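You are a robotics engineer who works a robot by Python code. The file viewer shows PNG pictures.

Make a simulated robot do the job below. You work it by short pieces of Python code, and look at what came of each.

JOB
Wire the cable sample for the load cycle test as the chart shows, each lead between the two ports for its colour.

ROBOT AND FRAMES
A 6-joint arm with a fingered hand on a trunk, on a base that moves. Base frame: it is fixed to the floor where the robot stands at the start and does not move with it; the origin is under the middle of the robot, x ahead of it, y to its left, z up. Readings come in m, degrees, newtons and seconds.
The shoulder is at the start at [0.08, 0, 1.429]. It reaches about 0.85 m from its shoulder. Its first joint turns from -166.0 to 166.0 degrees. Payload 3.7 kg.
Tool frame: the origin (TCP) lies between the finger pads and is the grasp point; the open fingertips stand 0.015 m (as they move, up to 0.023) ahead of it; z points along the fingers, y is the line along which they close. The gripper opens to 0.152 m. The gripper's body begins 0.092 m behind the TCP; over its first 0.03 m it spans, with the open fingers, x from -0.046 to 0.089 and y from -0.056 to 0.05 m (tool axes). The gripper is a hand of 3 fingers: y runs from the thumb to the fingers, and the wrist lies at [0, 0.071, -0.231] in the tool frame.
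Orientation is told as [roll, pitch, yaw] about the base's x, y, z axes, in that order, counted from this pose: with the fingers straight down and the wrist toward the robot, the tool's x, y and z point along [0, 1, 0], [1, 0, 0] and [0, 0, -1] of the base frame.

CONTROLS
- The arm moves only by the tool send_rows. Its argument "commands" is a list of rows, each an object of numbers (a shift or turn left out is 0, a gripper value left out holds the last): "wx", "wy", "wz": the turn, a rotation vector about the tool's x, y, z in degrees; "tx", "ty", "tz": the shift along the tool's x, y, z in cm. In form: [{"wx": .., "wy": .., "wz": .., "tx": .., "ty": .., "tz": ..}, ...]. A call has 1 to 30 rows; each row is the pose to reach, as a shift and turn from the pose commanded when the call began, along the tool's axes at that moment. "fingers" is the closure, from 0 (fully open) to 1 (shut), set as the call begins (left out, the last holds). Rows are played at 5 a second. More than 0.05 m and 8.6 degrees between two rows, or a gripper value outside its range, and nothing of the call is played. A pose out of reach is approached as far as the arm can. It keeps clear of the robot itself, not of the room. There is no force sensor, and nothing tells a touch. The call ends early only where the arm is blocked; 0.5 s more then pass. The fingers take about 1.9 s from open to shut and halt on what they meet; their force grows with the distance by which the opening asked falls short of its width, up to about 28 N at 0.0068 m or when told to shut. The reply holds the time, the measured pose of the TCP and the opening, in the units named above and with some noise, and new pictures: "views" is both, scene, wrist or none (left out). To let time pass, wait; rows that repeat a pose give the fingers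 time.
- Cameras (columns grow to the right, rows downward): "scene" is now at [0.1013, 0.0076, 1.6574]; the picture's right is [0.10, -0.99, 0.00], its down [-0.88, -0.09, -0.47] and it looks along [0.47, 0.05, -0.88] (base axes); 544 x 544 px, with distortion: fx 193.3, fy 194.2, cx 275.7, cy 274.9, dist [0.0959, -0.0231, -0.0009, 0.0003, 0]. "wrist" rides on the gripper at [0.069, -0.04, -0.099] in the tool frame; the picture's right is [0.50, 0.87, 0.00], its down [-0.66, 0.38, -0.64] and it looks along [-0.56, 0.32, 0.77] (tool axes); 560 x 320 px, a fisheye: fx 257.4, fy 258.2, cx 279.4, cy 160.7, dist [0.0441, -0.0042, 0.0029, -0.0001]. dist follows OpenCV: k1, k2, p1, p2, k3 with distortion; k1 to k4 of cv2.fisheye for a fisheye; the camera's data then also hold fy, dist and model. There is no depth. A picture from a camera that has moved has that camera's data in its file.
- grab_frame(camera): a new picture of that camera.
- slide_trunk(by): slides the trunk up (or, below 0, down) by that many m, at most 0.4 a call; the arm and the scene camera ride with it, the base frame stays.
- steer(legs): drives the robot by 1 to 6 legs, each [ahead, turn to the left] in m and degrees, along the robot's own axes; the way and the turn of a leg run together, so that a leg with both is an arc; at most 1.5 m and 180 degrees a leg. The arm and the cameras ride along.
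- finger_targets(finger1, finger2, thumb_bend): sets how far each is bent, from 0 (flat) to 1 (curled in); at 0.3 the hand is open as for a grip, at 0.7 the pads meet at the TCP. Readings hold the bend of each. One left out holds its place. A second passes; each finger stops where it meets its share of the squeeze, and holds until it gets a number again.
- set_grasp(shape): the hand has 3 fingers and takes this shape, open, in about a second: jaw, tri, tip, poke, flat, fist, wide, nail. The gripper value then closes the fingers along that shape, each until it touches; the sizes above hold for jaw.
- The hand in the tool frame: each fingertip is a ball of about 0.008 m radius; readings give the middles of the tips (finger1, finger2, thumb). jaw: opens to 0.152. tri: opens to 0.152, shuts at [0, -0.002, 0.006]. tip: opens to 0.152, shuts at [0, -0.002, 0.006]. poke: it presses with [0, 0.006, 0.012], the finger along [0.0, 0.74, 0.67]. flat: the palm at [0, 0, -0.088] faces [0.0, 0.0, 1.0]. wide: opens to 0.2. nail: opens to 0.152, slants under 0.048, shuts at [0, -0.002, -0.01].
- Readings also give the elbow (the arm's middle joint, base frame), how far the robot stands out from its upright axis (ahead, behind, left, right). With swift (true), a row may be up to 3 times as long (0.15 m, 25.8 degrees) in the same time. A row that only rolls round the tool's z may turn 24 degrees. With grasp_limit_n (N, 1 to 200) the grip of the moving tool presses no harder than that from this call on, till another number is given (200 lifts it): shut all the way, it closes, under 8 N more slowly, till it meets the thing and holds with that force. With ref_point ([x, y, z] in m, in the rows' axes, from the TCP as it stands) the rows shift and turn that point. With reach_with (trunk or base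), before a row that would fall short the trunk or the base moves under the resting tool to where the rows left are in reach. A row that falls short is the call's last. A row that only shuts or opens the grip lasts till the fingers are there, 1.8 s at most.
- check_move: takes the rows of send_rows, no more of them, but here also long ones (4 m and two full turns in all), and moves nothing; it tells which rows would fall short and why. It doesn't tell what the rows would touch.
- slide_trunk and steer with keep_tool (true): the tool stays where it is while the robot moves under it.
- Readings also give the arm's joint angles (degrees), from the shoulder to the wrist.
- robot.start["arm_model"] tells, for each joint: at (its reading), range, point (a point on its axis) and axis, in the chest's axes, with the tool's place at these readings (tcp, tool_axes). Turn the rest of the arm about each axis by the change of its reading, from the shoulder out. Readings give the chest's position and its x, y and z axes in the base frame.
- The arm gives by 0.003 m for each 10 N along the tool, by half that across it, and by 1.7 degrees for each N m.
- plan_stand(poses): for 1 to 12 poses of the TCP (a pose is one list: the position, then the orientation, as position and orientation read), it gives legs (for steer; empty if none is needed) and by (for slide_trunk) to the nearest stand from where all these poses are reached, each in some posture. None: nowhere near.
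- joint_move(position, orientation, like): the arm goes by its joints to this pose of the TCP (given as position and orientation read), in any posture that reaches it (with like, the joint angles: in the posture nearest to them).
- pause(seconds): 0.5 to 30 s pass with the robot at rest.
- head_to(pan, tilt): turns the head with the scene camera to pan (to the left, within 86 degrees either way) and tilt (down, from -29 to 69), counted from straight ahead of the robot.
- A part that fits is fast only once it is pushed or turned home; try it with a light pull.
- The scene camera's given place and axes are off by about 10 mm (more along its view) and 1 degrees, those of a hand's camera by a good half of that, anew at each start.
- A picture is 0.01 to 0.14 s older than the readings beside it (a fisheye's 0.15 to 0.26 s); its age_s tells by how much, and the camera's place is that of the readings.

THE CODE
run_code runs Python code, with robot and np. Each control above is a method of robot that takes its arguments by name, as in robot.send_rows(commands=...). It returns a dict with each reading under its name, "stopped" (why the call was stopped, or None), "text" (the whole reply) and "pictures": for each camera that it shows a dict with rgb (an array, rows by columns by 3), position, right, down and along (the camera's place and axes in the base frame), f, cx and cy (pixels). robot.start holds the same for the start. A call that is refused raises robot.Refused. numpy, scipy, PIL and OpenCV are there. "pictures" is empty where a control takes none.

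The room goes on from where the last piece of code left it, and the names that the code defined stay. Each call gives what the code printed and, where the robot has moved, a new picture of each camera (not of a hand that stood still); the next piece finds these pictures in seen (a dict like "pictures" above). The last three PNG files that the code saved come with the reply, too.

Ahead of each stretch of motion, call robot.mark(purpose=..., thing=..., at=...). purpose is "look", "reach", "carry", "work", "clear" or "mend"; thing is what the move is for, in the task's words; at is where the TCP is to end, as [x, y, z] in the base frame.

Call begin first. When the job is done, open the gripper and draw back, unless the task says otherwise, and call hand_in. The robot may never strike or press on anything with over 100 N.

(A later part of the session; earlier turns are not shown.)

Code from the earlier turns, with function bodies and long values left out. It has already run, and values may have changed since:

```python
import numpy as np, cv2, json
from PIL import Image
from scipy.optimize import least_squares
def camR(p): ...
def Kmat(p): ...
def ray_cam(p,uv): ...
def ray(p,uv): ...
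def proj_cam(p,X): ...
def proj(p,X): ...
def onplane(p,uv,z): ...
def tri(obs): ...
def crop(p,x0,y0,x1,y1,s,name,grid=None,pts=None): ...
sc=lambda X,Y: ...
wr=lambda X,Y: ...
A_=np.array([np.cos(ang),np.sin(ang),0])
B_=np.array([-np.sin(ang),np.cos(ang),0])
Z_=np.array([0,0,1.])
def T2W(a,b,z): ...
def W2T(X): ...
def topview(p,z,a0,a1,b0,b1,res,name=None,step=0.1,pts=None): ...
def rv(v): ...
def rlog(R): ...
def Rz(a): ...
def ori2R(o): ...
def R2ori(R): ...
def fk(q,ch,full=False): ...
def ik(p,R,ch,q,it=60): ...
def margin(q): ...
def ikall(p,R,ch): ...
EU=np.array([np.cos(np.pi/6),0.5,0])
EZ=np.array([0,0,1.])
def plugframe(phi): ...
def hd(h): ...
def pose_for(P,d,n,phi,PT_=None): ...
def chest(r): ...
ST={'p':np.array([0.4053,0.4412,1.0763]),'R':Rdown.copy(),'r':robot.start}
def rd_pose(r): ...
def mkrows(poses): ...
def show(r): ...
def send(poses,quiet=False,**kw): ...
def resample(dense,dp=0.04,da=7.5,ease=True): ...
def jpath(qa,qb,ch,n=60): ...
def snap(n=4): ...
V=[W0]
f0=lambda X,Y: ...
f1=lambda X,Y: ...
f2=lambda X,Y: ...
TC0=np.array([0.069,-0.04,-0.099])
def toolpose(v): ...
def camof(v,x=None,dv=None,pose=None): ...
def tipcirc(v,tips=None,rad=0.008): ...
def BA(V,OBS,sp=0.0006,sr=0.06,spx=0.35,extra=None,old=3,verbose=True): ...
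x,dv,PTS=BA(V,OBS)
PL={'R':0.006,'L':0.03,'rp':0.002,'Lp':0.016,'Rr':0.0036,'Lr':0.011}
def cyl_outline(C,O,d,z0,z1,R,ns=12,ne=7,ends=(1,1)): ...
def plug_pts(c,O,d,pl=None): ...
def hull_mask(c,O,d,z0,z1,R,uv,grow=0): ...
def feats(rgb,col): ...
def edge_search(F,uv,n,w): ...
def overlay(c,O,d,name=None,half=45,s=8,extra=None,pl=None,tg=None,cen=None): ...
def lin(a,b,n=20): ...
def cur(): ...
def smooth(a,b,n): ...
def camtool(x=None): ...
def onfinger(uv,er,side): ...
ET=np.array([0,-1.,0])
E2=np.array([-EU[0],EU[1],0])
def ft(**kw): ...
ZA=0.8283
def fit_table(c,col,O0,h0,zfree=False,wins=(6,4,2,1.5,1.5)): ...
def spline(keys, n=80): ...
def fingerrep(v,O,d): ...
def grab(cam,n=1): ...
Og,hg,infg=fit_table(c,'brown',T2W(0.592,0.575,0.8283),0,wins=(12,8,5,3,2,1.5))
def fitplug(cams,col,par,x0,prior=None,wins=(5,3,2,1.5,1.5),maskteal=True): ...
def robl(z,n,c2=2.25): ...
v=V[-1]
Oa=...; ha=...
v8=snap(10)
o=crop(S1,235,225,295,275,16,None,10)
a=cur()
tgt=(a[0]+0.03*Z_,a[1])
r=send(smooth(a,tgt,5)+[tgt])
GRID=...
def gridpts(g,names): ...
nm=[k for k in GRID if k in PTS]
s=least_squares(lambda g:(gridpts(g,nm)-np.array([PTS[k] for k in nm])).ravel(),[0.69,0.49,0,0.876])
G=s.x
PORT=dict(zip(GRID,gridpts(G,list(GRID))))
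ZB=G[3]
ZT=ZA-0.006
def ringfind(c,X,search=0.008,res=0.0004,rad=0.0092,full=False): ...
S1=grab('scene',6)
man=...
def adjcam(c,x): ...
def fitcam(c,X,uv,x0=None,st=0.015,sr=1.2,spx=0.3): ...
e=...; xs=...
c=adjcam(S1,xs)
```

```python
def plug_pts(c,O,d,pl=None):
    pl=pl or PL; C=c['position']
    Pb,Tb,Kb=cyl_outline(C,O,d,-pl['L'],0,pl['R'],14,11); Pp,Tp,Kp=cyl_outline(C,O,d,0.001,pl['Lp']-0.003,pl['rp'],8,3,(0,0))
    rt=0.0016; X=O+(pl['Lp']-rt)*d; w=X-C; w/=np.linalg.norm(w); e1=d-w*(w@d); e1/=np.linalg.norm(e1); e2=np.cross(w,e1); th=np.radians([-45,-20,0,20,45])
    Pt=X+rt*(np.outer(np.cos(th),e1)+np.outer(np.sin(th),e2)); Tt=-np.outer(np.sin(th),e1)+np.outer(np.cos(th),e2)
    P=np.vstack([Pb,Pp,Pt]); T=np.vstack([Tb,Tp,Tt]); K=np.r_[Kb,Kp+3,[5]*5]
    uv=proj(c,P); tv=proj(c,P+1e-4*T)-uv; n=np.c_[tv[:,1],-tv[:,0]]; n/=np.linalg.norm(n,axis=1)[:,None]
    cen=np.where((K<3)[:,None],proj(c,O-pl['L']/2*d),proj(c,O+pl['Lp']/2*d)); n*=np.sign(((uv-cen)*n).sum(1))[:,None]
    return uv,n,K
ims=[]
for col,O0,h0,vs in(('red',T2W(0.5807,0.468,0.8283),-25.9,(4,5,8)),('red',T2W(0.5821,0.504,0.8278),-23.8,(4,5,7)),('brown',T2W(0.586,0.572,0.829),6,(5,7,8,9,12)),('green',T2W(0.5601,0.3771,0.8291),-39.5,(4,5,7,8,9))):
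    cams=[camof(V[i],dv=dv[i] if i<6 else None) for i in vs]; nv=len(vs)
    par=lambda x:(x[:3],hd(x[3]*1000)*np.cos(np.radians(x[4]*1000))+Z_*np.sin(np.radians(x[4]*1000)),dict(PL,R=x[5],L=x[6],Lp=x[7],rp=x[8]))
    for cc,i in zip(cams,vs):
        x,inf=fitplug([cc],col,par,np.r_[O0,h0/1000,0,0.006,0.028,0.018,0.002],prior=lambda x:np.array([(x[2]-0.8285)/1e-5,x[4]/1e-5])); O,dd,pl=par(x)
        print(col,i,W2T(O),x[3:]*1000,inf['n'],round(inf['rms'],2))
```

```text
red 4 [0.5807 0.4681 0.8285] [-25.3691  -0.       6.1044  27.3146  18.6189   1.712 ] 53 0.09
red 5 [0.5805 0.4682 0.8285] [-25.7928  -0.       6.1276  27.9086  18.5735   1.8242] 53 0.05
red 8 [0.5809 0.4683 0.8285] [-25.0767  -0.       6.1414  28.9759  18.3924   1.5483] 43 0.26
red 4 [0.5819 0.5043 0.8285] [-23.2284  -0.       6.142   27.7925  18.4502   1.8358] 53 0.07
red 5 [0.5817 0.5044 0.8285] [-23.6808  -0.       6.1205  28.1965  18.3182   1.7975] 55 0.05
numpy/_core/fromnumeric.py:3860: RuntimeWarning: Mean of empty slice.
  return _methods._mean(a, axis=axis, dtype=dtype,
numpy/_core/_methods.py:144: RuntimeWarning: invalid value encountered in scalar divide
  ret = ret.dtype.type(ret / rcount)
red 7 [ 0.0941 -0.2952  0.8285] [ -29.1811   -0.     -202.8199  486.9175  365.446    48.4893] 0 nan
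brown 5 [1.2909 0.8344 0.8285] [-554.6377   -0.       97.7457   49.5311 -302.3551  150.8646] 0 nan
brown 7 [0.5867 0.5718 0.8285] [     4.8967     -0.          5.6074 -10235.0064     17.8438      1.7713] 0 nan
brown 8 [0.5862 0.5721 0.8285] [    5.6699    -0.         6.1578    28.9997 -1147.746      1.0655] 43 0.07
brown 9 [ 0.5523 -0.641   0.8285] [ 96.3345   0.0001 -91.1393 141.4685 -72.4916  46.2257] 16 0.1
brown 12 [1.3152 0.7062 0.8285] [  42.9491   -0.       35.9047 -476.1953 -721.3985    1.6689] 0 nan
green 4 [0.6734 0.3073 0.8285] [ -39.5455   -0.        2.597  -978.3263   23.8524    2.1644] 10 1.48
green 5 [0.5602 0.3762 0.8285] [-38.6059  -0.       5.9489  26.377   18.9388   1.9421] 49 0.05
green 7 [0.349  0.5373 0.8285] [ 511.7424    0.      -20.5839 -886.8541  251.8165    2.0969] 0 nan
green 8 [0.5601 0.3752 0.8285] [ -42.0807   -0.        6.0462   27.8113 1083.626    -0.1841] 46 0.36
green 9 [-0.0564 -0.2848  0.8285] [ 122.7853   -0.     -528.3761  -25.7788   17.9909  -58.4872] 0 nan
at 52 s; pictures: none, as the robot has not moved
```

```python
PL.update(R=0.00605,L=0.0282,Lp=0.0184,rp=0.00185)
def fit_table(c,col,O0,h0,zfree=False,wins=(6,4,2,1.5,1.5),z=None):
    par=lambda x:(T2W(x[0],x[1],x[3]),hd(x[2]*1000),PL); t=W2T(O0); z=t[2] if z is None else z
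    x,inf=fitplug([c],col,par,[t[0],t[1],h0/1000,z],prior=lambda x:np.array([(x[3]-z)/(0.005 if zfree else 0.00002),(x[0]-t[0])/0.01,(x[1]-t[1])/0.01,(x[2]*1000-h0)/15]),wins=wins)
    O,d,_=par(x); return O,x[2]*1000,inf
FP=plugframe(35)
def hand_par(x):
    # x: s,n,d of the pinch-side point (22.5 mm behind shoulder), pitch(+ = pin toward n), yaw(+ = pin toward s)
    dd=FP@np.array([np.tan(np.radians(x[4]*1000)),np.tan(np.radians(x[3]*1000)),1.]); dd/=np.linalg.norm(dd)
    return FP@x[:3]+0.0225*dd,dd,PL
def fit_hand(v,col,x0=None,s0=0.0,ss=0.0003,sy=1.5,wins=(6,4,2,1.5,1.5),occ=None):
    c=camtool(); c['rgb']=v['rgb']
    if occ is not None: c['occ']=occ
    x0=np.array([s0,-0.012,0.0015,0,0]) if x0 is None else np.array(x0)
    x,inf=fitplug([c],col,hand_par,x0,prior=lambda x:np.array([(x[0]-s0)/ss,(x[1]-x0[1])/0.01,(x[2]-x0[2])/0.01,(x[3]-x0[3])/0.02,x[4]*1000/sy]),wins=wins)
    O,dd,_=hand_par(x); print('hand fit',(x*1000).round(2),'sd',(inf['sd']*1000).round(2),inf['n'],round(inf['rms'],2),'tip(snd)',(FP.T@(O+PL['Lp']*dd)*1000).round(1)); return x,O,dd,inf,c
print('pinch centre (snd)',FP.T@np.mean(np.array(ST['r']['fingertips'])[1:],0)*1000)
ims=[]
for v in V[-2:]:
    xh,Oh,dh,inf,c=fit_hand(v,'red'); ims.append(overlay(c,Oh,dh,tg=inf['tg'][0]))
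xh2=fit_hand(V[-1],'red',sy=20,ss=0.003)
Image.fromarray(np.hstack(ims)).save('a.png')
def fing(er,rt): return [(er*rt+0.006*EZ,0.009),(er*(rt+0.009)-0.005*EZ,0.009),(er*(rt+0.017)-0.017*EZ,0.010),(er*0.051-0.045*EZ,0.012),(er*0.046-0.07*EZ,0.012),(er*0.04-0.09*EZ,0.012)]
HS=fing(EU,0.0126)+fing(E2,0.0126)+fing(ET,0.0126)+[(np.array([0,0,-0.115]),0.052),(TC0+[0.005,0,-0.005],0.022),(np.array([0,0.02,-0.17]),0.048),(np.array([0,0.071,-0.231]),0.06)]
HC=np.array([h[0] for h in HS]); HR=np.array([h[1] for h in HS]); PLUGGED={}
def boxd(T,lo,hi): q=np.maximum(np.maximum(np.array(lo)-T,T-np.array(hi)),0); return np.linalg.norm(q,axis=-1)
def clear(p,R,q=None,ch=None,pin=None,skip=()):
    C=p+HC@R.T; Rr=HR.copy()
    if q is not None:
        _,_,pt,ax=fk(q,ch,True); C=np.vstack([C,pt[2],(pt[2]+pt[4])/2]); Rr=np.r_[Rr,0.065,0.06]
    if pin is not None: C=np.vstack([C,p+R@pin]); Rr=np.r_[Rr,0.002]
    T=W2T(C); out={'table':boxd(T,(0.325,-0.12,0),(0.95,0.9,ZT))-Rr,'box':boxd(T,(0.65,-0.01,0),(0.785,0.775,ZB))-Rr,'chart':boxd(T,(0.825,0.27,0),(1,0.72,1.3))-Rr}
    pg=[k for k in PLUGGED if k not in skip]
    if pg: out['plugs']=np.min([boxd(T,W2T(PORT[k]),W2T(PORT[k])+[0,0,0.036])-0.006 for k in pg],0)-Rr
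    return {k:(round(float(v.min())*1000),int(v.argmin())) for k,v in out.items()}
def insert_pose(port,lean,Oh,dh,h):
    # pin tip h above the port, pin straight down
    n_t=FP[:,1]-dh*(FP[:,1]@dh); n_t/=np.linalg.norm(n_t); Ft=np.array([np.cross(n_t,dh),n_t,dh]).T
    n=hd(lean); Fw=np.array([np.cross(n,-Z_),n,-Z_]).T; R=Fw@Ft.T
    return port+h*Z_-R@(Oh+PL['Lp']*dh),R
def qnow(): return np.array(ST['r']['joint angles'])
def track(poses,ch,q):
    Q=[]
    for p,R in poses:
        q,e=ik(p,R,ch,q); Q.append(q)
        if e>1e-3: print('IK fail',W2T(p))
    return np.array(Q)
ch=chest(ST['r'])
for lean in(180,195,205,215,230):
    p,R=insert_pose(PORT['OUT+'],lean,Oh,dh,-0.0184); q,e=ik(p,R,ch,[-23,39,0,63,-34,-46,-109]); print(lean,q.round(0),e<1e-4,clear(p,R,q,ch))
```

```text
pinch centre (snd) [-0.1586 -8.8641  1.5452]
hand fit [ -0.1  -11.01   2.07  -2.28   0.38] sd [0.29 0.42 0.42 0.59 0.42] 30 0.4 tip(snd) [  0.2 -12.6  42.9]
hand fit [  0.03 -10.04   0.71  -0.67   1.99] sd [0.3  0.98 0.53 1.22 0.51] 23 0.45 tip(snd) [  1.5 -10.5  41.6]
hand fit [ 1.47 -7.09 -1.31 -2.03  1.96] sd [1.55 2.23 1.87 0.89 0.72] 24 0.38 tip(snd) [ 2.9 -8.5 39.5]
180 [-28.  53.   0.  45. -57. -74. -75.] True {'table': (56, 0), 'box': (2, 0), 'chart': (66, 6)}
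195 [-25.  46.   0.  61. -46. -64. -93.] True {'table': (56, 0), 'box': (2, 0), 'chart': (64, 12)}
205 [ -21.   43.    0.   65.  -36.  -57. -106.] True {'table': (56, 0), 'box': (2, 0), 'chart': (56, 15)}
215 [ -18.   43.    0.   67.  -23.  -52. -120.] True {'table': (56, 0), 'box': (2, 0), 'chart': (47, 15)}
230 [ -13.   44.    0.   64.   -1.  -46. -144.] True {'table': (56, 0), 'box': (2, 0), 'chart': (36, 15)}
at 52 s; pictures: a.png
```

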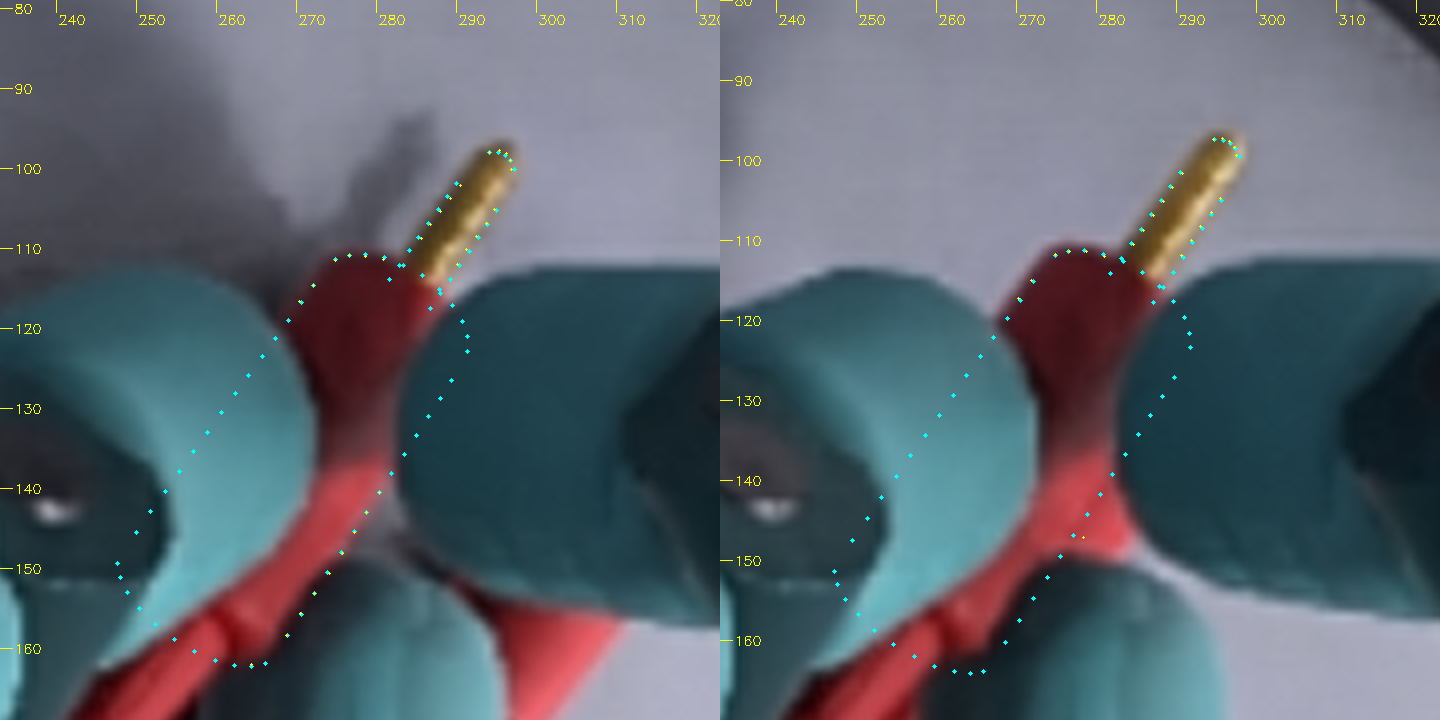

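```python
def arc(a,b,qa,qb,ch,pt_tool,lift=0.04,n=61,verbose=True,skip=(),via=None):
    # orientation by joint interpolation, chosen tool point on an arch
    Pa=a[0]+a[1]@pt_tool; Pb=b[0]+b[1]@pt_tool; top=max(Pa[2],Pb[2])+lift
    C1=np.r_[Pa[:2]+0.1*(Pb[:2]-Pa[:2]),top]; C2=np.r_[Pb[:2]+0.1*(Pa[:2]-Pb[:2]),top]
    if via is not None: C1=C1+via[0]; C2=C2+via[1]
    Ra=fk(qa,ch)[1]; Rb=fk(qb,ch)[1]; ea=rlog(a[1]@Ra.T); eb=rlog(b[1]@Rb.T); out=[]
    for s in np.linspace(0,1,n):
        u=np.clip((s-0.03)/0.92,0,1); u=0.5*u+0.5*(3*u*u-2*u**3)
        R=rv((1-u)*ea+u*eb)@fk(qa+(qb-qa)*u,ch)[1]; P=(1-s)**3*Pa+3*s*(1-s)**2*C1+3*s*s*(1-s)*C2+s**3*Pb
        out.append((P-R@pt_tool,R))
    Q=track(out,ch,qa); cl=[clear(p,R,q,ch,pt_tool,skip) for (p,R),q in zip(out,Q)]
    if verbose: print('q end',Q[-1].round(0),'margin',round(min(margin(q) for q in Q)),'min|q6|',np.abs(Q[:,5]).min().round(0),'max dq',np.abs(np.diff(Q,axis=0)).max().round(1),{k:min((c[k]+(i,)) for i,c in enumerate(cl)) for k in cl[0]})
    return out
def sendlong(poses,**kw):
    while len(poses)>30:
        send(poses[:30],quiet=True,**kw); poses=poses[30:]
    return send(poses,**kw)
xh,Oh,dh,inf,c=fit_hand(V[-2],'red'); tipT=Oh+PL['Lp']*dh
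LEAN=205; tgt=insert_pose(PORT['OUT+'],LEAN,Oh,dh,0.015); qb,e=ik(*tgt,ch,[-21,43,0,65,-36,-57,-106])
D=arc(cur(),tgt,qnow(),qb,ch,tipT,lift=0.06); rs=resample(D); print(len(rs))
for p,R in rs[::3]: print(W2T(p+R@tipT),W2T(R@dh).round(2),W2T(R[:,2]).round(2))
print(robot.check_move(commands=mkrows(rs[:30]))['text'])
```

```text
hand fit [ -0.1  -11.01   2.07  -2.28   0.38] sd [0.29 0.42 0.42 0.59 0.42] 30 0.4 tip(snd) [  0.2 -12.6  42.9]
q end [ -22.   46.    0.   69.  -35.  -63. -111.] margin 27 min|q6| 63.0 max dq 5.4 {'table': (29, 19, 29), 'box': (13, 24, 60), 'chart': (56, 15, 59)}
31
[0.6059 0.4983 0.8721] [ 0.93 -0.38 -0.01] [ 0.77 -0.33 -0.55]
[0.6197 0.5107 0.9   ] [ 0.97 -0.15  0.2 ] [ 0.89 -0.28 -0.35]
[0.6343 0.5238 0.9149] [0.94 0.14 0.31] [ 0.97 -0.16 -0.17]
[0.6491 0.5371 0.9242] [0.85 0.43 0.3 ] [ 1.    0.02 -0.06]
[0.664  0.5505 0.9298] [0.72 0.67 0.18] [ 0.98  0.21 -0.02]
[0.679  0.5639 0.9326] [ 0.56  0.82 -0.04] [ 0.92  0.39 -0.07]
[0.6938 0.5773 0.9328] [ 0.4   0.86 -0.31] [ 0.83  0.51 -0.2 ]
[0.7086 0.5905 0.9304] [ 0.26  0.77 -0.58] [ 0.74  0.56 -0.38]
[0.7232 0.6037 0.9249] [ 0.13  0.56 -0.82] [ 0.64  0.52 -0.57]
[0.7376 0.6166 0.9147] [ 0.04  0.26 -0.96] [ 0.55  0.38 -0.74]
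[0.7511 0.6286 0.8914] [ 0. -0. -1.] [ 0.49  0.23 -0.84]
would fall short: row 26, 27, 28, 29, 30 (row 26: joint 6 at its end (1 is at the shoulder); short by 0.004 m and 90.0 degrees; another posture of the arm reaches the last pose; with reach_with the robot looks for a place from which the rows are in reach)
fingertips at the last pose, as now bent (base frame): [[0.934, 0.201, 0.932], [0.951, 0.21, 0.942], [0.948, 0.189, 0.942]]
at 52 s; pictures: scene, wrist
```

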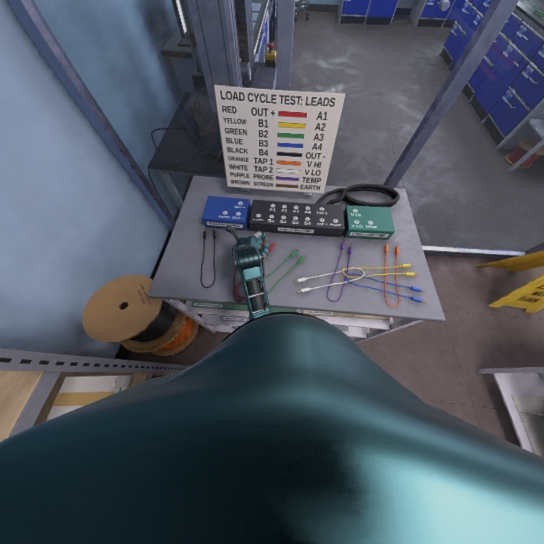

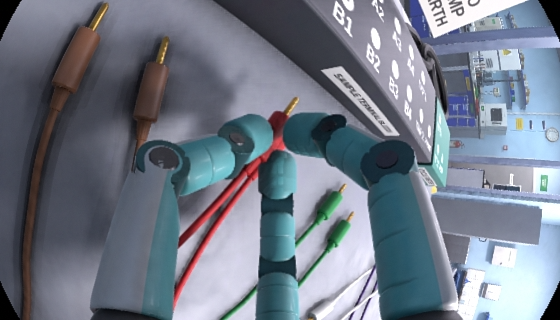

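```python
def mkrows(poses):
    rows=[]; prev=np.zeros(3)
    for p,R in poses:
        t=ST['R'].T@(p-ST['p'])*100; w=np.degrees(rlog(ST['R'].T@R)); nw=np.linalg.norm(w)
        if nw>90:
            w2=w*(1-360/nw)
            if np.linalg.norm(w2-prev)<np.linalg.norm(w-prev): w=w2
        prev=w; rows.append(dict(tx=float(t[0]),ty=float(t[1]),tz=float(t[2]),wx=float(w[0]),wy=float(w[1]),wz=float(w[2])))
    return rows
def arc(a,b,qa,qb,ch,pt_tool,lift=0.04,n=61,verbose=True,skip=(),via=None,b6=None,u0=0.03,u1=0.95,kk=0.1):
    Pa=a[0]+a[1]@pt_tool; Pb=b[0]+b[1]@pt_tool; top=max(Pa[2],Pb[2])+lift
    C1=np.r_[Pa[:2]+kk*(Pb[:2]-Pa[:2]),top]; C2=np.r_[Pb[:2]+kk*(Pa[:2]-Pb[:2]),top]
    if via is not None: C1=C1+via[0]; C2=C2+via[1]
    if b6 is None: b6=25*min(1,abs(qb[6]-qa[6])/190)
    Ra=fk(qa,ch)[1]; Rb=fk(qb,ch)[1]; ea=rlog(a[1]@Ra.T); eb=rlog(b[1]@Rb.T); out=[]
    for s in np.linspace(0,1,n):
        u=np.clip((s-u0)/(u1-u0),0,1); u=0.6*u+0.4*(3*u*u-2*u**3); q=qa+(qb-qa)*u; q[5]+=b6*np.sin(np.pi*u)
        R=rv((1-u)*ea+u*eb)@fk(q,ch)[1]; P=(1-s)**3*Pa+3*s*(1-s)**2*C1+3*s*s*(1-s)*C2+s**3*Pb
        out.append((P-R@pt_tool,R))
    Q=track(out,ch,qa); cl=[clear(p,R,q,ch,pt_tool,skip) for (p,R),q in zip(out,Q)]
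    if verbose: print('q end',Q[-1].round(0),'margin',round(min(margin(q) for q in Q)),'min|q6|',np.abs(Q[:,5]).min().round(0),'max dq',np.abs(np.diff(Q,axis=0)).max().round(1),{k:min((c[k]+(i,)) for i,c in enumerate(cl)) for k in cl[0]})
    return out
LEAN=195; tgt=insert_pose(PORT['OUT+'],LEAN,Oh,dh,0.015); qb,e=ik(*tgt,ch,[-21,43,0,65,-36,-57,-106])
D=arc(cur(),tgt,qnow(),qb,ch,tipT,lift=0.06); rs=resample(D,da=8.2); print(len(rs))
for p,R in rs[::3]: print(W2T(p+R@tipT),W2T(R@dh).round(2),W2T(R[:,2]).round(2))
print(mkrows(rs)[-1]); print(robot.check_move(commands=mkrows(rs[:30]))['text'])
```

```text
q end [-25.  49.   0.  63. -45. -69. -99.] margin 28 min|q6| 26.0 max dq 5.9 {'table': (-22, 19, 29), 'box': (-4, 15, 33), 'chart': (64, 15, 60)}
30
[0.6058 0.4982 0.8717] [ 0.92 -0.38 -0.  ] [ 0.77 -0.33 -0.54]
[0.619  0.5101 0.899 ] [ 0.93 -0.17  0.32] [ 0.93 -0.28 -0.23]
[0.6339 0.5235 0.9146] [0.84 0.11 0.53] [ 0.99 -0.16  0.06]
[0.6496 0.5375 0.9244] [0.7  0.41 0.58] [0.96 0.02 0.27]
[0.6656 0.5519 0.9302] [0.58 0.68 0.46] [0.91 0.24 0.34]
[0.6817 0.5664 0.9328] [0.49 0.86 0.18] [0.86 0.44 0.26]
[0.6978 0.5808 0.9324] [ 0.42  0.89 -0.18] [0.82 0.57 0.06]
[0.7135 0.5949 0.929 ] [ 0.35  0.76 -0.54] [ 0.78  0.58 -0.23]
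[0.7286 0.6085 0.9219] [ 0.24  0.5  -0.83] [ 0.71  0.47 -0.52]
[0.7428 0.6212 0.9088] [ 0.08  0.15 -0.98] [ 0.59  0.26 -0.77]
{'tx': 18.97603760764566, 'ty': -9.242243908176501, 'tz': 5.859282738336918, 'wx': 8.97299663758514, 'wy': 62.80374428718913, 'wz': -197.65543289879653}
every row is in reach
fingertips at the last pose, as now bent (base frame): [[0.94, 0.206, 0.922], [0.959, 0.213, 0.931], [0.953, 0.192, 0.932]]
at 52 s; pictures: scene, wrist
```

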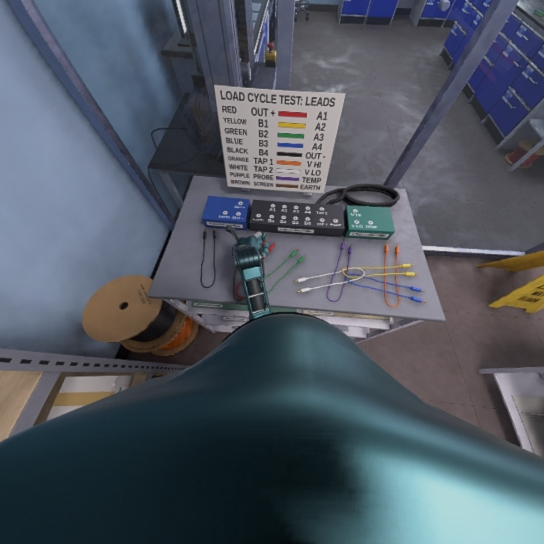

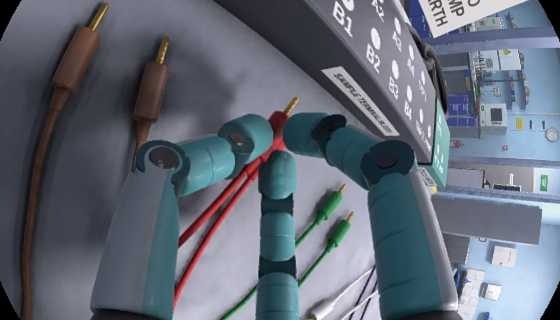

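```python
D=arc(cur(),tgt,qnow(),qb,ch,tipT,lift=0.055,b6=-24); rs=resample(D,da=8.3); print(len(rs))
for p,R in rs[::3]: print(W2T(p+R@tipT),W2T(R@dh).round(2),W2T(R[:,2]).round(2))
Q=track(D,ch,qnow()); cl=[clear(p,R,q,ch,tipT) for (p,R),q in zip(D,Q)]; mc=min(v[0] for c in cl for v in c.values())
ck=robot.check_move(commands=mkrows(rs[:30]))['text']; print(ck,mc)
if mc>10 and 'every row' in ck:
    robot.mark(purpose='carry',thing='red lead, plug to OUT +',at=tgt[0].tolist())
    r=sendlong(rs+[tgt]); print(r['fingertips']); V.append(snap()); print(V[-1]['nf'])
    crop(V[-1],140,0,440,240,5,'a.png',10); S2=grab('scene',4); crop(S2,190,160,320,310,8,'b.png',10)
```

```text
q end [-25.  49.   0.  63. -45. -69. -99.] margin 2 min|q6| 69.0 max dq 4.8 {'table': (32, 6, 0), 'box': (13, 24, 60), 'chart': (64, 15, 60)}
27
[0.6058 0.4983 0.8712] [ 0.93 -0.38 -0.02] [ 0.76 -0.34 -0.56]
[0.6198 0.5108 0.8979] [ 0.99 -0.14  0.05] [ 0.83 -0.32 -0.45]
[0.6364 0.5257 0.9135] [0.99 0.15 0.01] [ 0.89 -0.22 -0.4 ]
[0.6546 0.5421 0.9231] [ 0.9   0.42 -0.14] [ 0.91 -0.07 -0.41]
[0.6737 0.5592 0.9282] [ 0.72  0.62 -0.33] [ 0.88  0.1  -0.47]
[0.6927 0.5763 0.9292] [ 0.48  0.7  -0.53] [ 0.8   0.24 -0.55]
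[0.7109 0.5926 0.9265] [ 0.25  0.64 -0.72] [ 0.7   0.32 -0.64]
[0.7276 0.6076 0.9198] [ 0.08  0.45 -0.89] [ 0.6   0.31 -0.73]
[0.7426 0.6211 0.9076] [ 0.    0.15 -0.99] [ 0.54  0.21 -0.82]
every row is in reach
fingertips at the last pose, as now bent (base frame): [[0.94, 0.206, 0.922], [0.959, 0.213, 0.931], [0.953, 0.192, 0.932]] 13
t 57.6 stopped None tcp [0.7399 0.6252 0.9339] err mm [-0.7 -0.5 -0.9] rot [-0.2  0.1  0.1] q [-24.9, 48.3, 0.0, 63.8, -45.2, -68.9, -99.5] w 0.0061 bend [0.68, 0.68, 0.68] chz 1.2444
[[0.0113, 0.0056, 0.0059], [-0.0113, 0.0065, 0.006], [0.0, -0.0116, 0.0055]]
(4, 4)
at 58 s; pictures: scene, wrist, a.png, b.png
```

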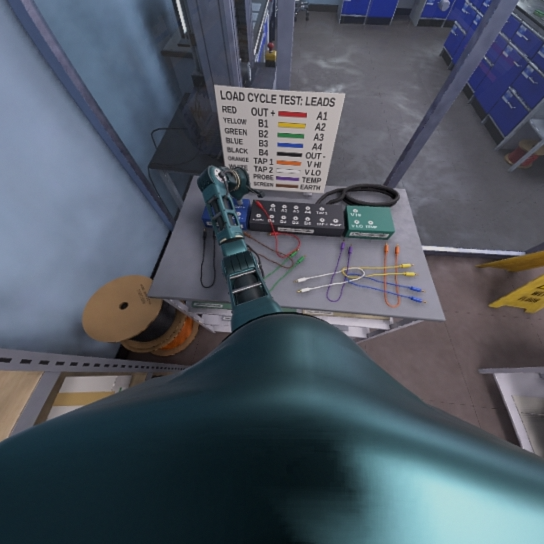

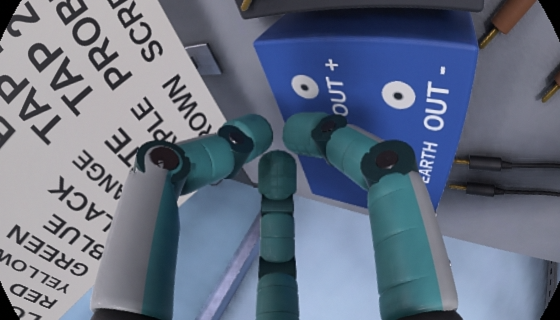

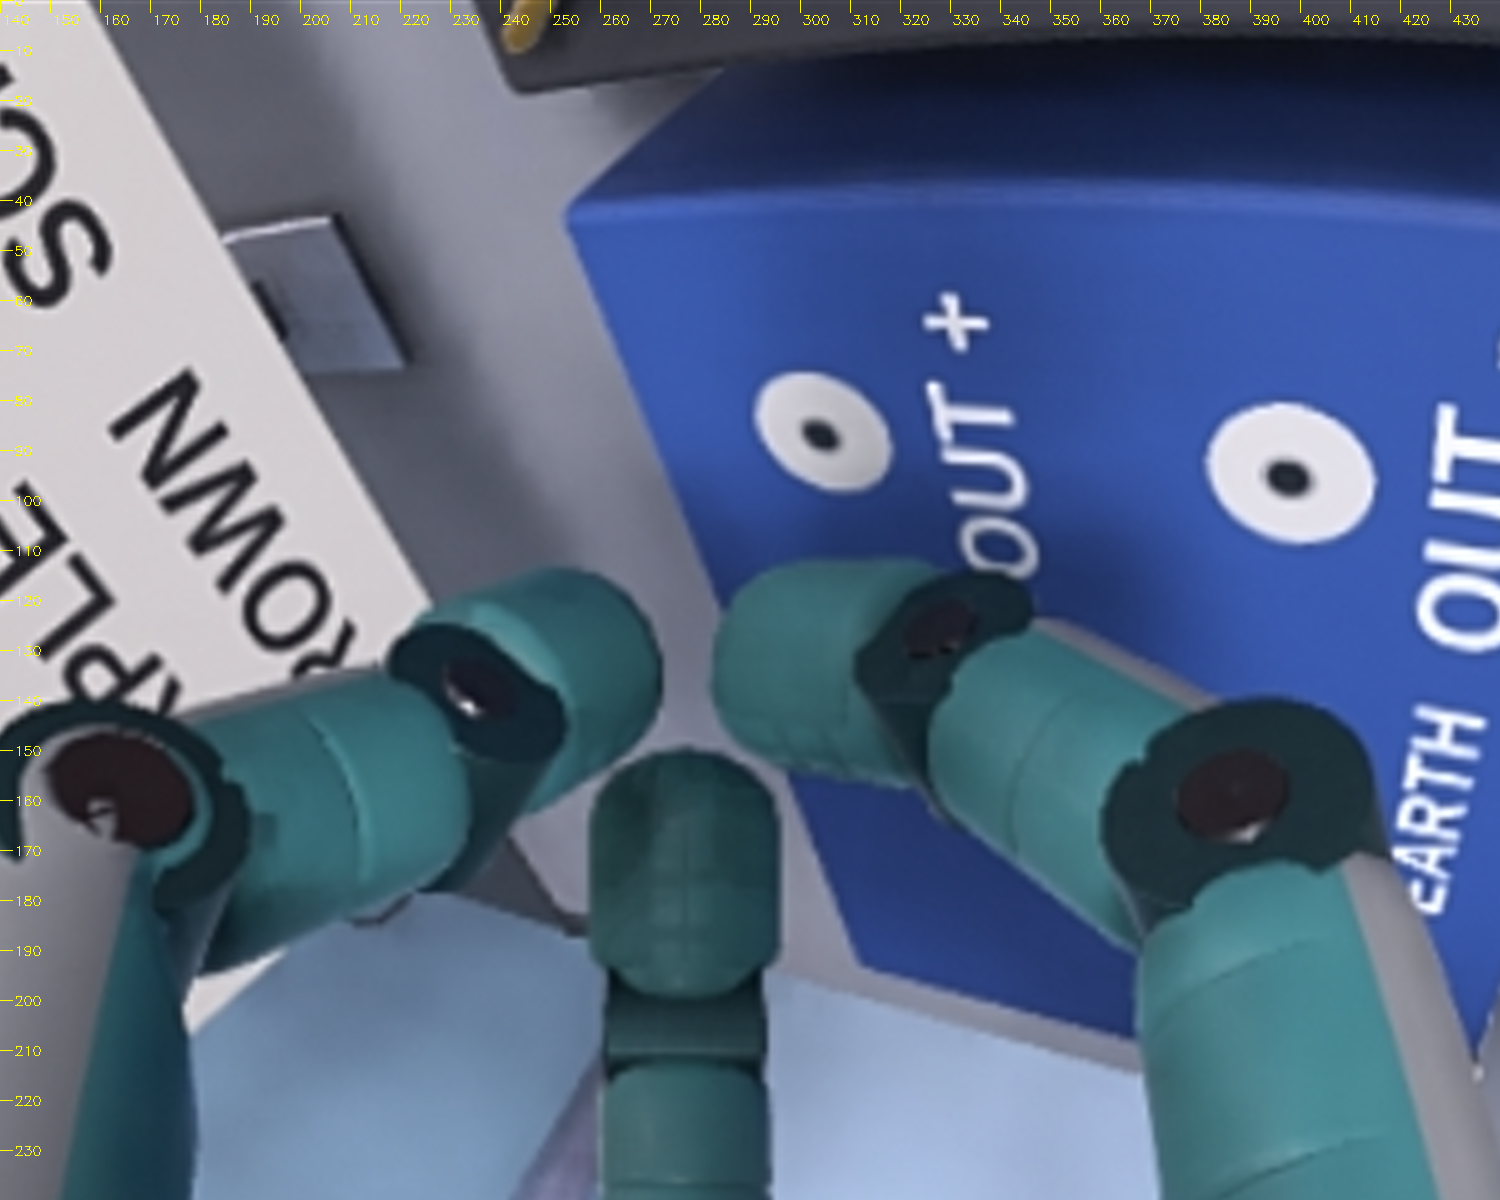

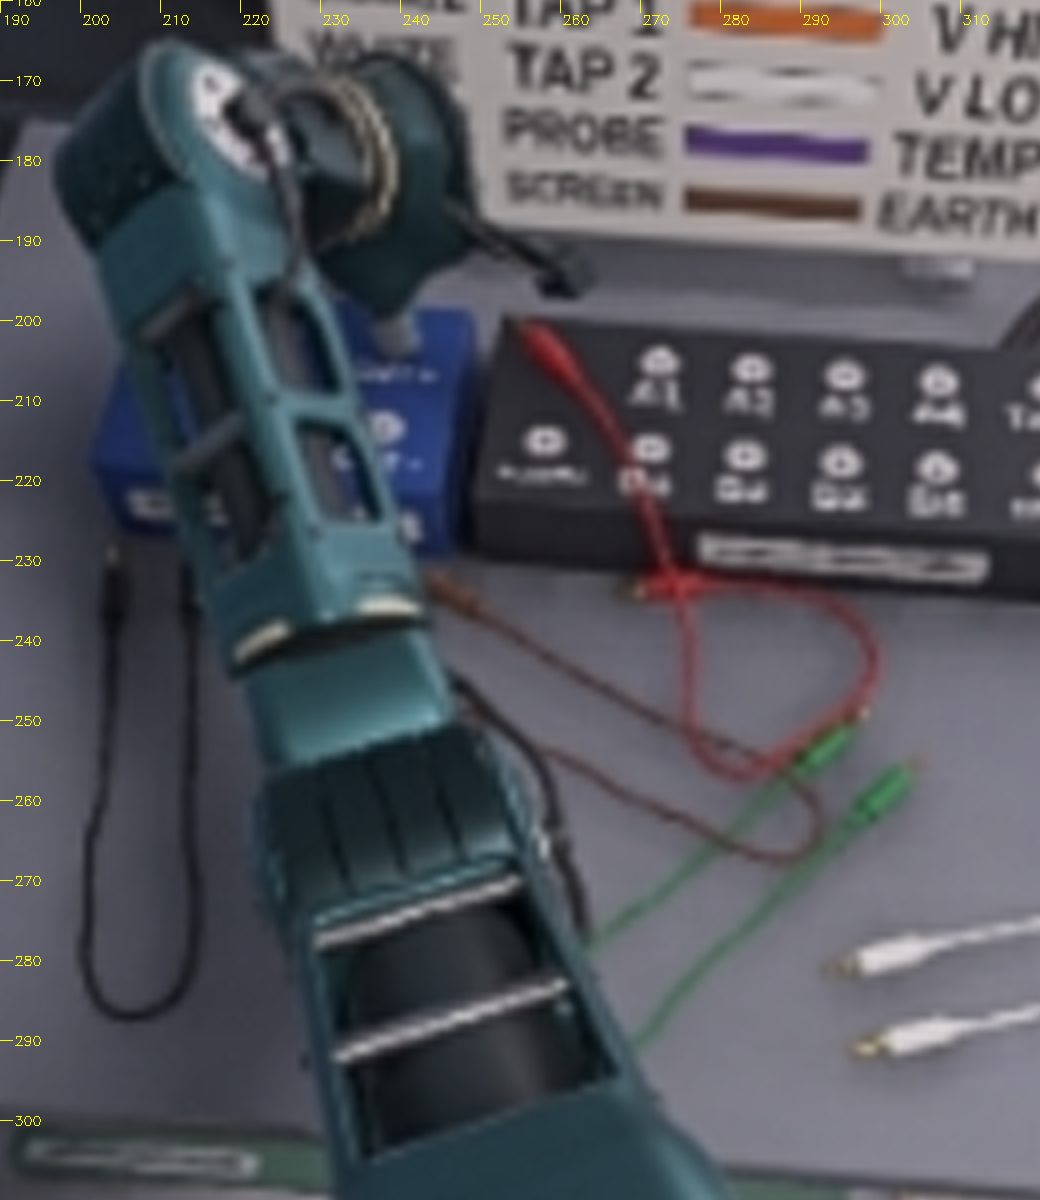

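```python
def ringobs(v,names=None,search=0.008,thr=0.75,c=None):
    c=camof(v) if c is None else c; out={}
    for k in (names or GRID):
        Xc=(PORT[k]-c['position'])@camR(c); uv=proj(c,PORT[k])[0]
        if Xc[2]<0.02 or not(8<uv[0]<552 and 8<uv[1]<312) or k in PLUGGED: continue
        Y,s_=ringfind(c,PORT[k],search,res=0.0003)
        if s_>thr: out[k]=(proj(c,Y)[0],s_,Y)
    return out
for i in (3,4,5,13):
    print(i,{k:((W2T(o[2]-PORT[k])*1000)[:2].round(1).tolist(),round(float(o[1]),2)) for k,o in ringobs(V[i]).items()})
print(len(V))
c=camof(V[13]); topview(c,ZB,0.665,0.785,0.585,0.705,0.00012,'a.png',0.02,[PORT['OUT+'],PORT['OUT-']])
c2=adjcam(S2,xs); topview(c2,ZA,0.3,0.9,0.2,0.85,0.0006,'b.png',0.05)
```

```text
3 {'SCREEN': ([-1.4, 1.3], 0.91), 'B1': ([-1.3, 1.2], 0.91), 'B2': ([-1.2, 1.3], 0.91), 'B3': ([-1.1, 1.5], 0.93), 'B4': ([-0.8, 1.1], 0.91), 'TAP2': ([-0.7, 1.0], 0.9), 'PROBE': ([-0.7, 0.8], 0.92), 'VLO': ([-0.2, 0.6], 0.9), 'TEMP': ([0.1, 0.4], 0.9), 'A2': ([-1.3, 1.4], 0.93), 'A3': ([-1.1, 1.4], 0.92), 'A4': ([-0.9, 1.3], 0.93), 'TAP1': ([-0.7, 1.5], 0.91), 'VHI': ([-0.5, 1.4], 0.88)}
4 {'B2': ([-0.0, -0.2], 0.93), 'B3': ([-0.1, -0.6], 0.93), 'B4': ([0.1, -1.3], 0.94), 'TAP2': ([0.0, -1.5], 0.92), 'PROBE': ([-0.1, -2.3], 0.91), 'VLO': ([0.2, -3.3], 0.89), 'TEMP': ([0.2, -4.4], 0.88), 'A3': ([0.2, -0.4], 0.92), 'A4': ([0.4, -1.0], 0.93), 'TAP1': ([0.4, -1.3], 0.92), 'VHI': ([0.3, -2.1], 0.87)}
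5 {'B2': ([0.1, -1.0], 0.84), 'B3': ([0.7, -1.1], 0.93), 'B4': ([0.7, -1.6], 0.91), 'TAP2': ([0.9, -2.4], 0.88), 'PROBE': ([0.7, -2.8], 0.86), 'VLO': ([1.7, -4.8], 0.82), 'TEMP': ([0.4, -3.6], 0.79), 'A4': ([0.4, -1.0], 0.9), 'TAP1': ([0.6, -0.8], 0.87)}
13 {'OUT-': ([-0.8, 1.3], 0.9), 'OUT+': ([0.3, 1.3], 0.91)}
14
at 58 s; pictures: a.png, b.png
```

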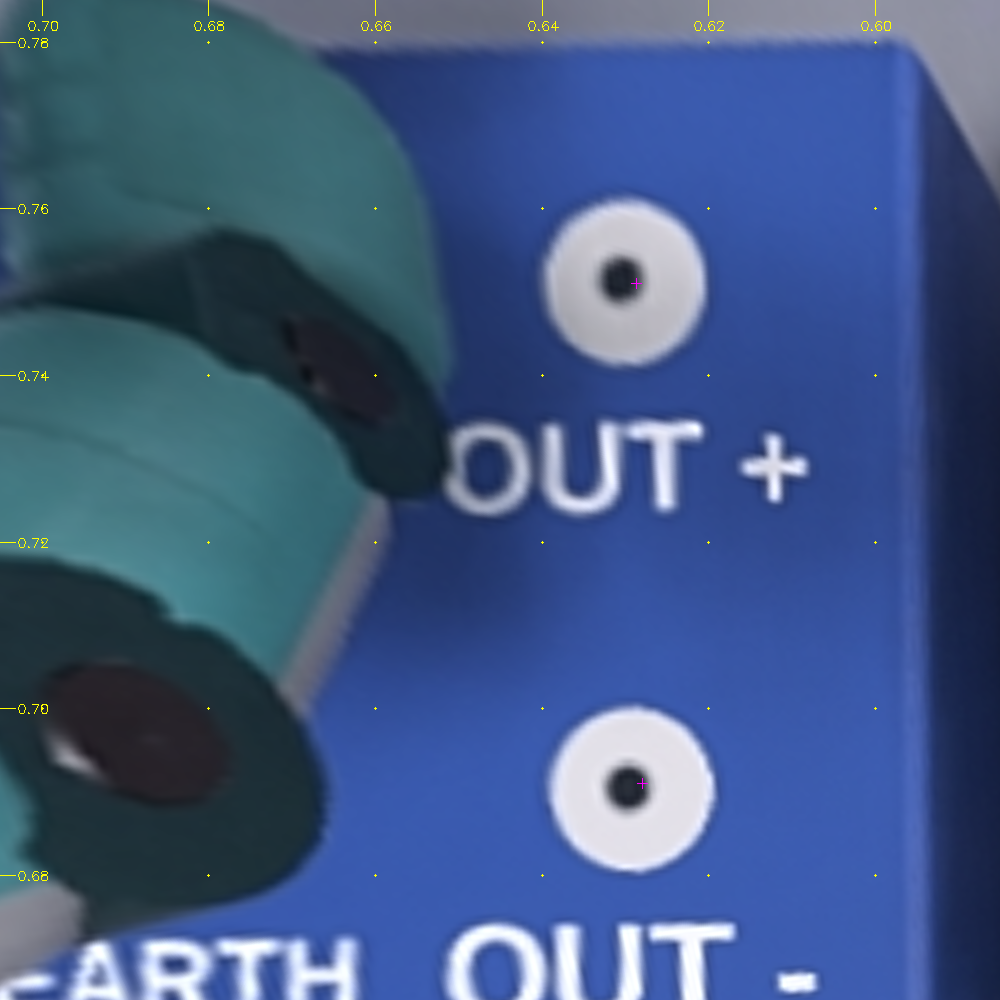

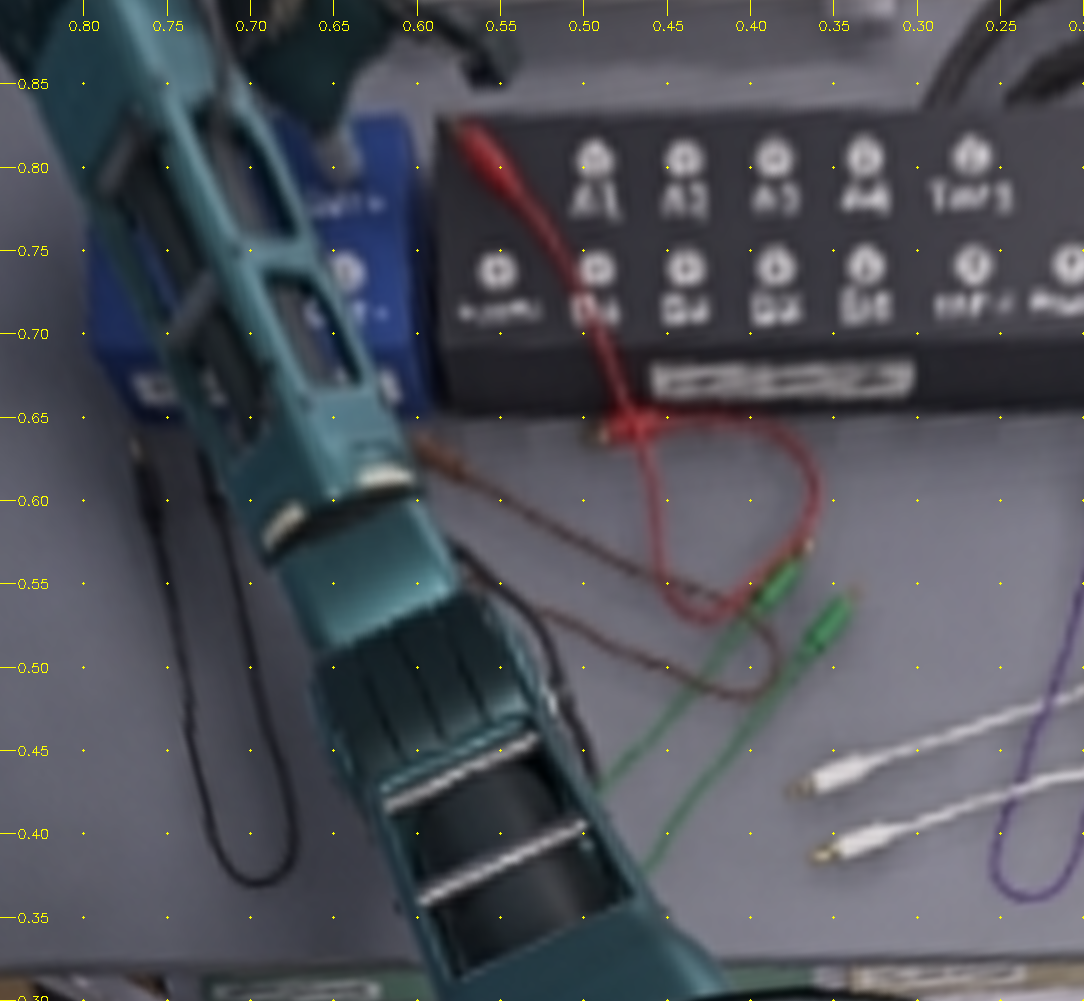

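```python
S2=grab('scene',10); c2=adjcam(S2,xs); o=crop(S2,235,185,315,275,14,None,10); Image.fromarray((255*(o/255.)**0.65).astype(np.uint8)).save('a.png')
o=crop(V[13],200,0,300,50,10,None,10); Image.fromarray((255*(o/255.)**0.65).astype(np.uint8)).save('b.png')
c=camof(V[13])
for z in(ZB+0.006,ZB+0.015,ZB+0.025,ZB+0.04): X=onplane(c,(243.3,7.2),z)[0]; print(W2T(X),proj(c2,X))
```

```text
[0.771  0.5696 0.8824] [[254.1519 199.4685]]
[0.7632 0.567  0.8914] [[254.3317 199.1292]]
[0.7545 0.5642 0.9014] [[254.5375 198.7409]]
[0.7415 0.5598 0.9164] [[254.8586 198.1346]]
at 58 s; pictures: a.png, b.png
```

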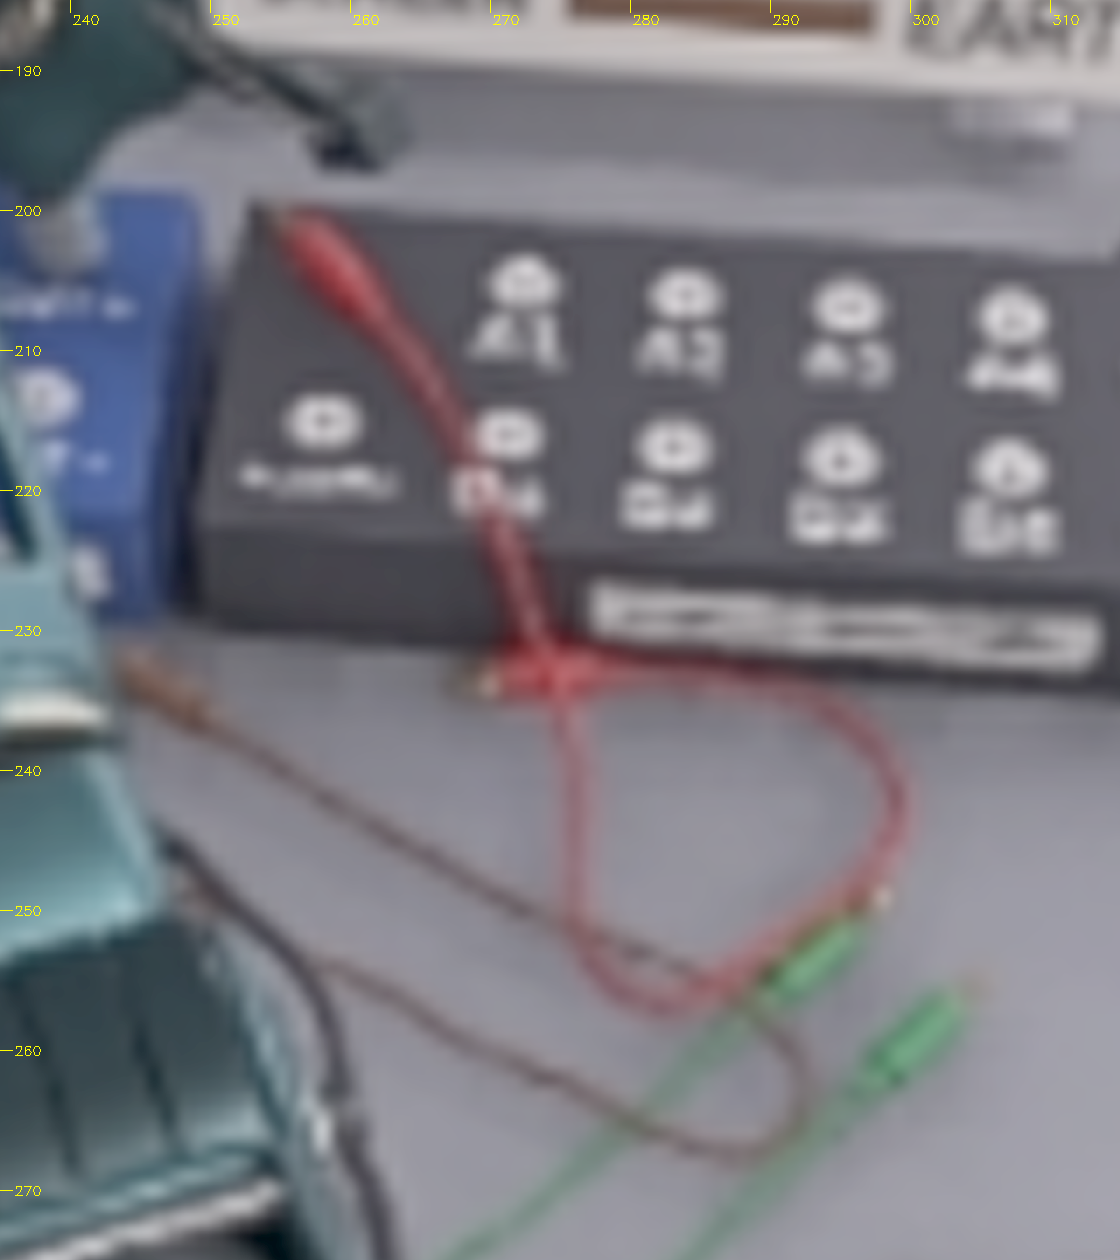

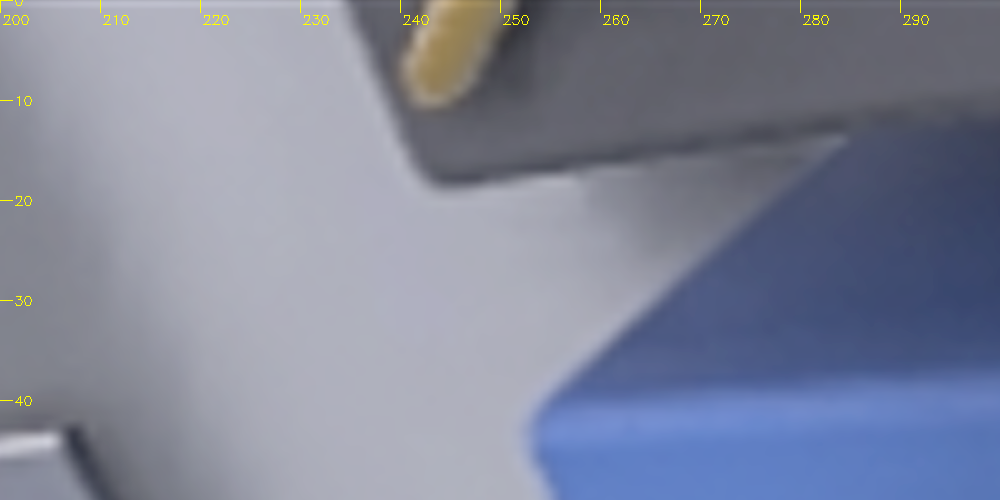

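```python
PTp=-0.5*0.020*EU+0.006*EZ
def pick_pose(O,d,up=0.003,back=0.0,g=0.021,phi=35,pt=None):
    dh_=d.copy(); dh_[2]=0; dh_/=np.linalg.norm(dh_)
    return pose_for(O-g*d+up*Z_-back*dh_,dh_,Z_,phi,PTp if pt is None else pt)
def qpick(tgt,ch):
    s=[q for q in ikall(*tgt,ch) if q[5]<0]; s.sort(key=lambda q:-margin(q)); return s[0]
O=T2W(0.757,0.559,ZB+0.008); d=hd(33); tgt=pick_pose(O,d,0.035,0.022); qb=qpick(tgt,ch); print(qb.round(0))
D=arc(cur(),tgt,qnow(),qb,ch,PTp,lift=0.045,b6=-12,u0=0.08); rs=resample(D,da=8.3); print(len(rs))
Q=track(D,ch,qnow()); cl=[clear(p,R,q,ch) for (p,R),q in zip(D,Q)]; mc=min(v[0] for c in cl for v in c.values())
ck=robot.check_move(commands=mkrows(rs[:30]))['text']; print(ck,mc)
if mc>10 and 'every row' in ck:
    robot.mark(purpose='mend',thing='red lead, dropped plug',at=tgt[0].tolist())
    r=sendlong(rs+[tgt],fingers=0.84); print(r['fingertips']); V.append(snap()); print(V[-1]['nf'])
    crop(V[-1],140,0,440,240,5,'a.png',10)
```

```text
[   3.   45.    0.   66.   47. -103.   22.]
q end [   3.   45.    0.   66.   47. -103.   22.] margin 4 min|q6| 69.0 max dq 3.2 {'table': (91, 6, 60), 'box': (37, 6, 60), 'chart': (64, 15, 0)}
22
every row is in reach
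fingertips at the last pose, as now bent (base frame): [[0.9, 0.136, 0.936], [0.89, 0.124, 0.921], [0.889, 0.145, 0.921]] 37
t 62.5 stopped None tcp [0.7227 0.5359 0.9307] err mm [ 1.1 -0.1 -0.4] rot [-0.1 -0.2 -0.3] q [2.7, 45.1, 0.0, 66.0, 46.7, -102.5, 21.6] w 0.024 bend [0.64, 0.64, 0.64] chz 1.2444
[[0.0176, 0.0098, 0.0063], [-0.0162, 0.01, 0.0061], [-0.0002, -0.0202, 0.0064]]
(6, 4)
at 63 s; pictures: scene, wrist, a.png
```

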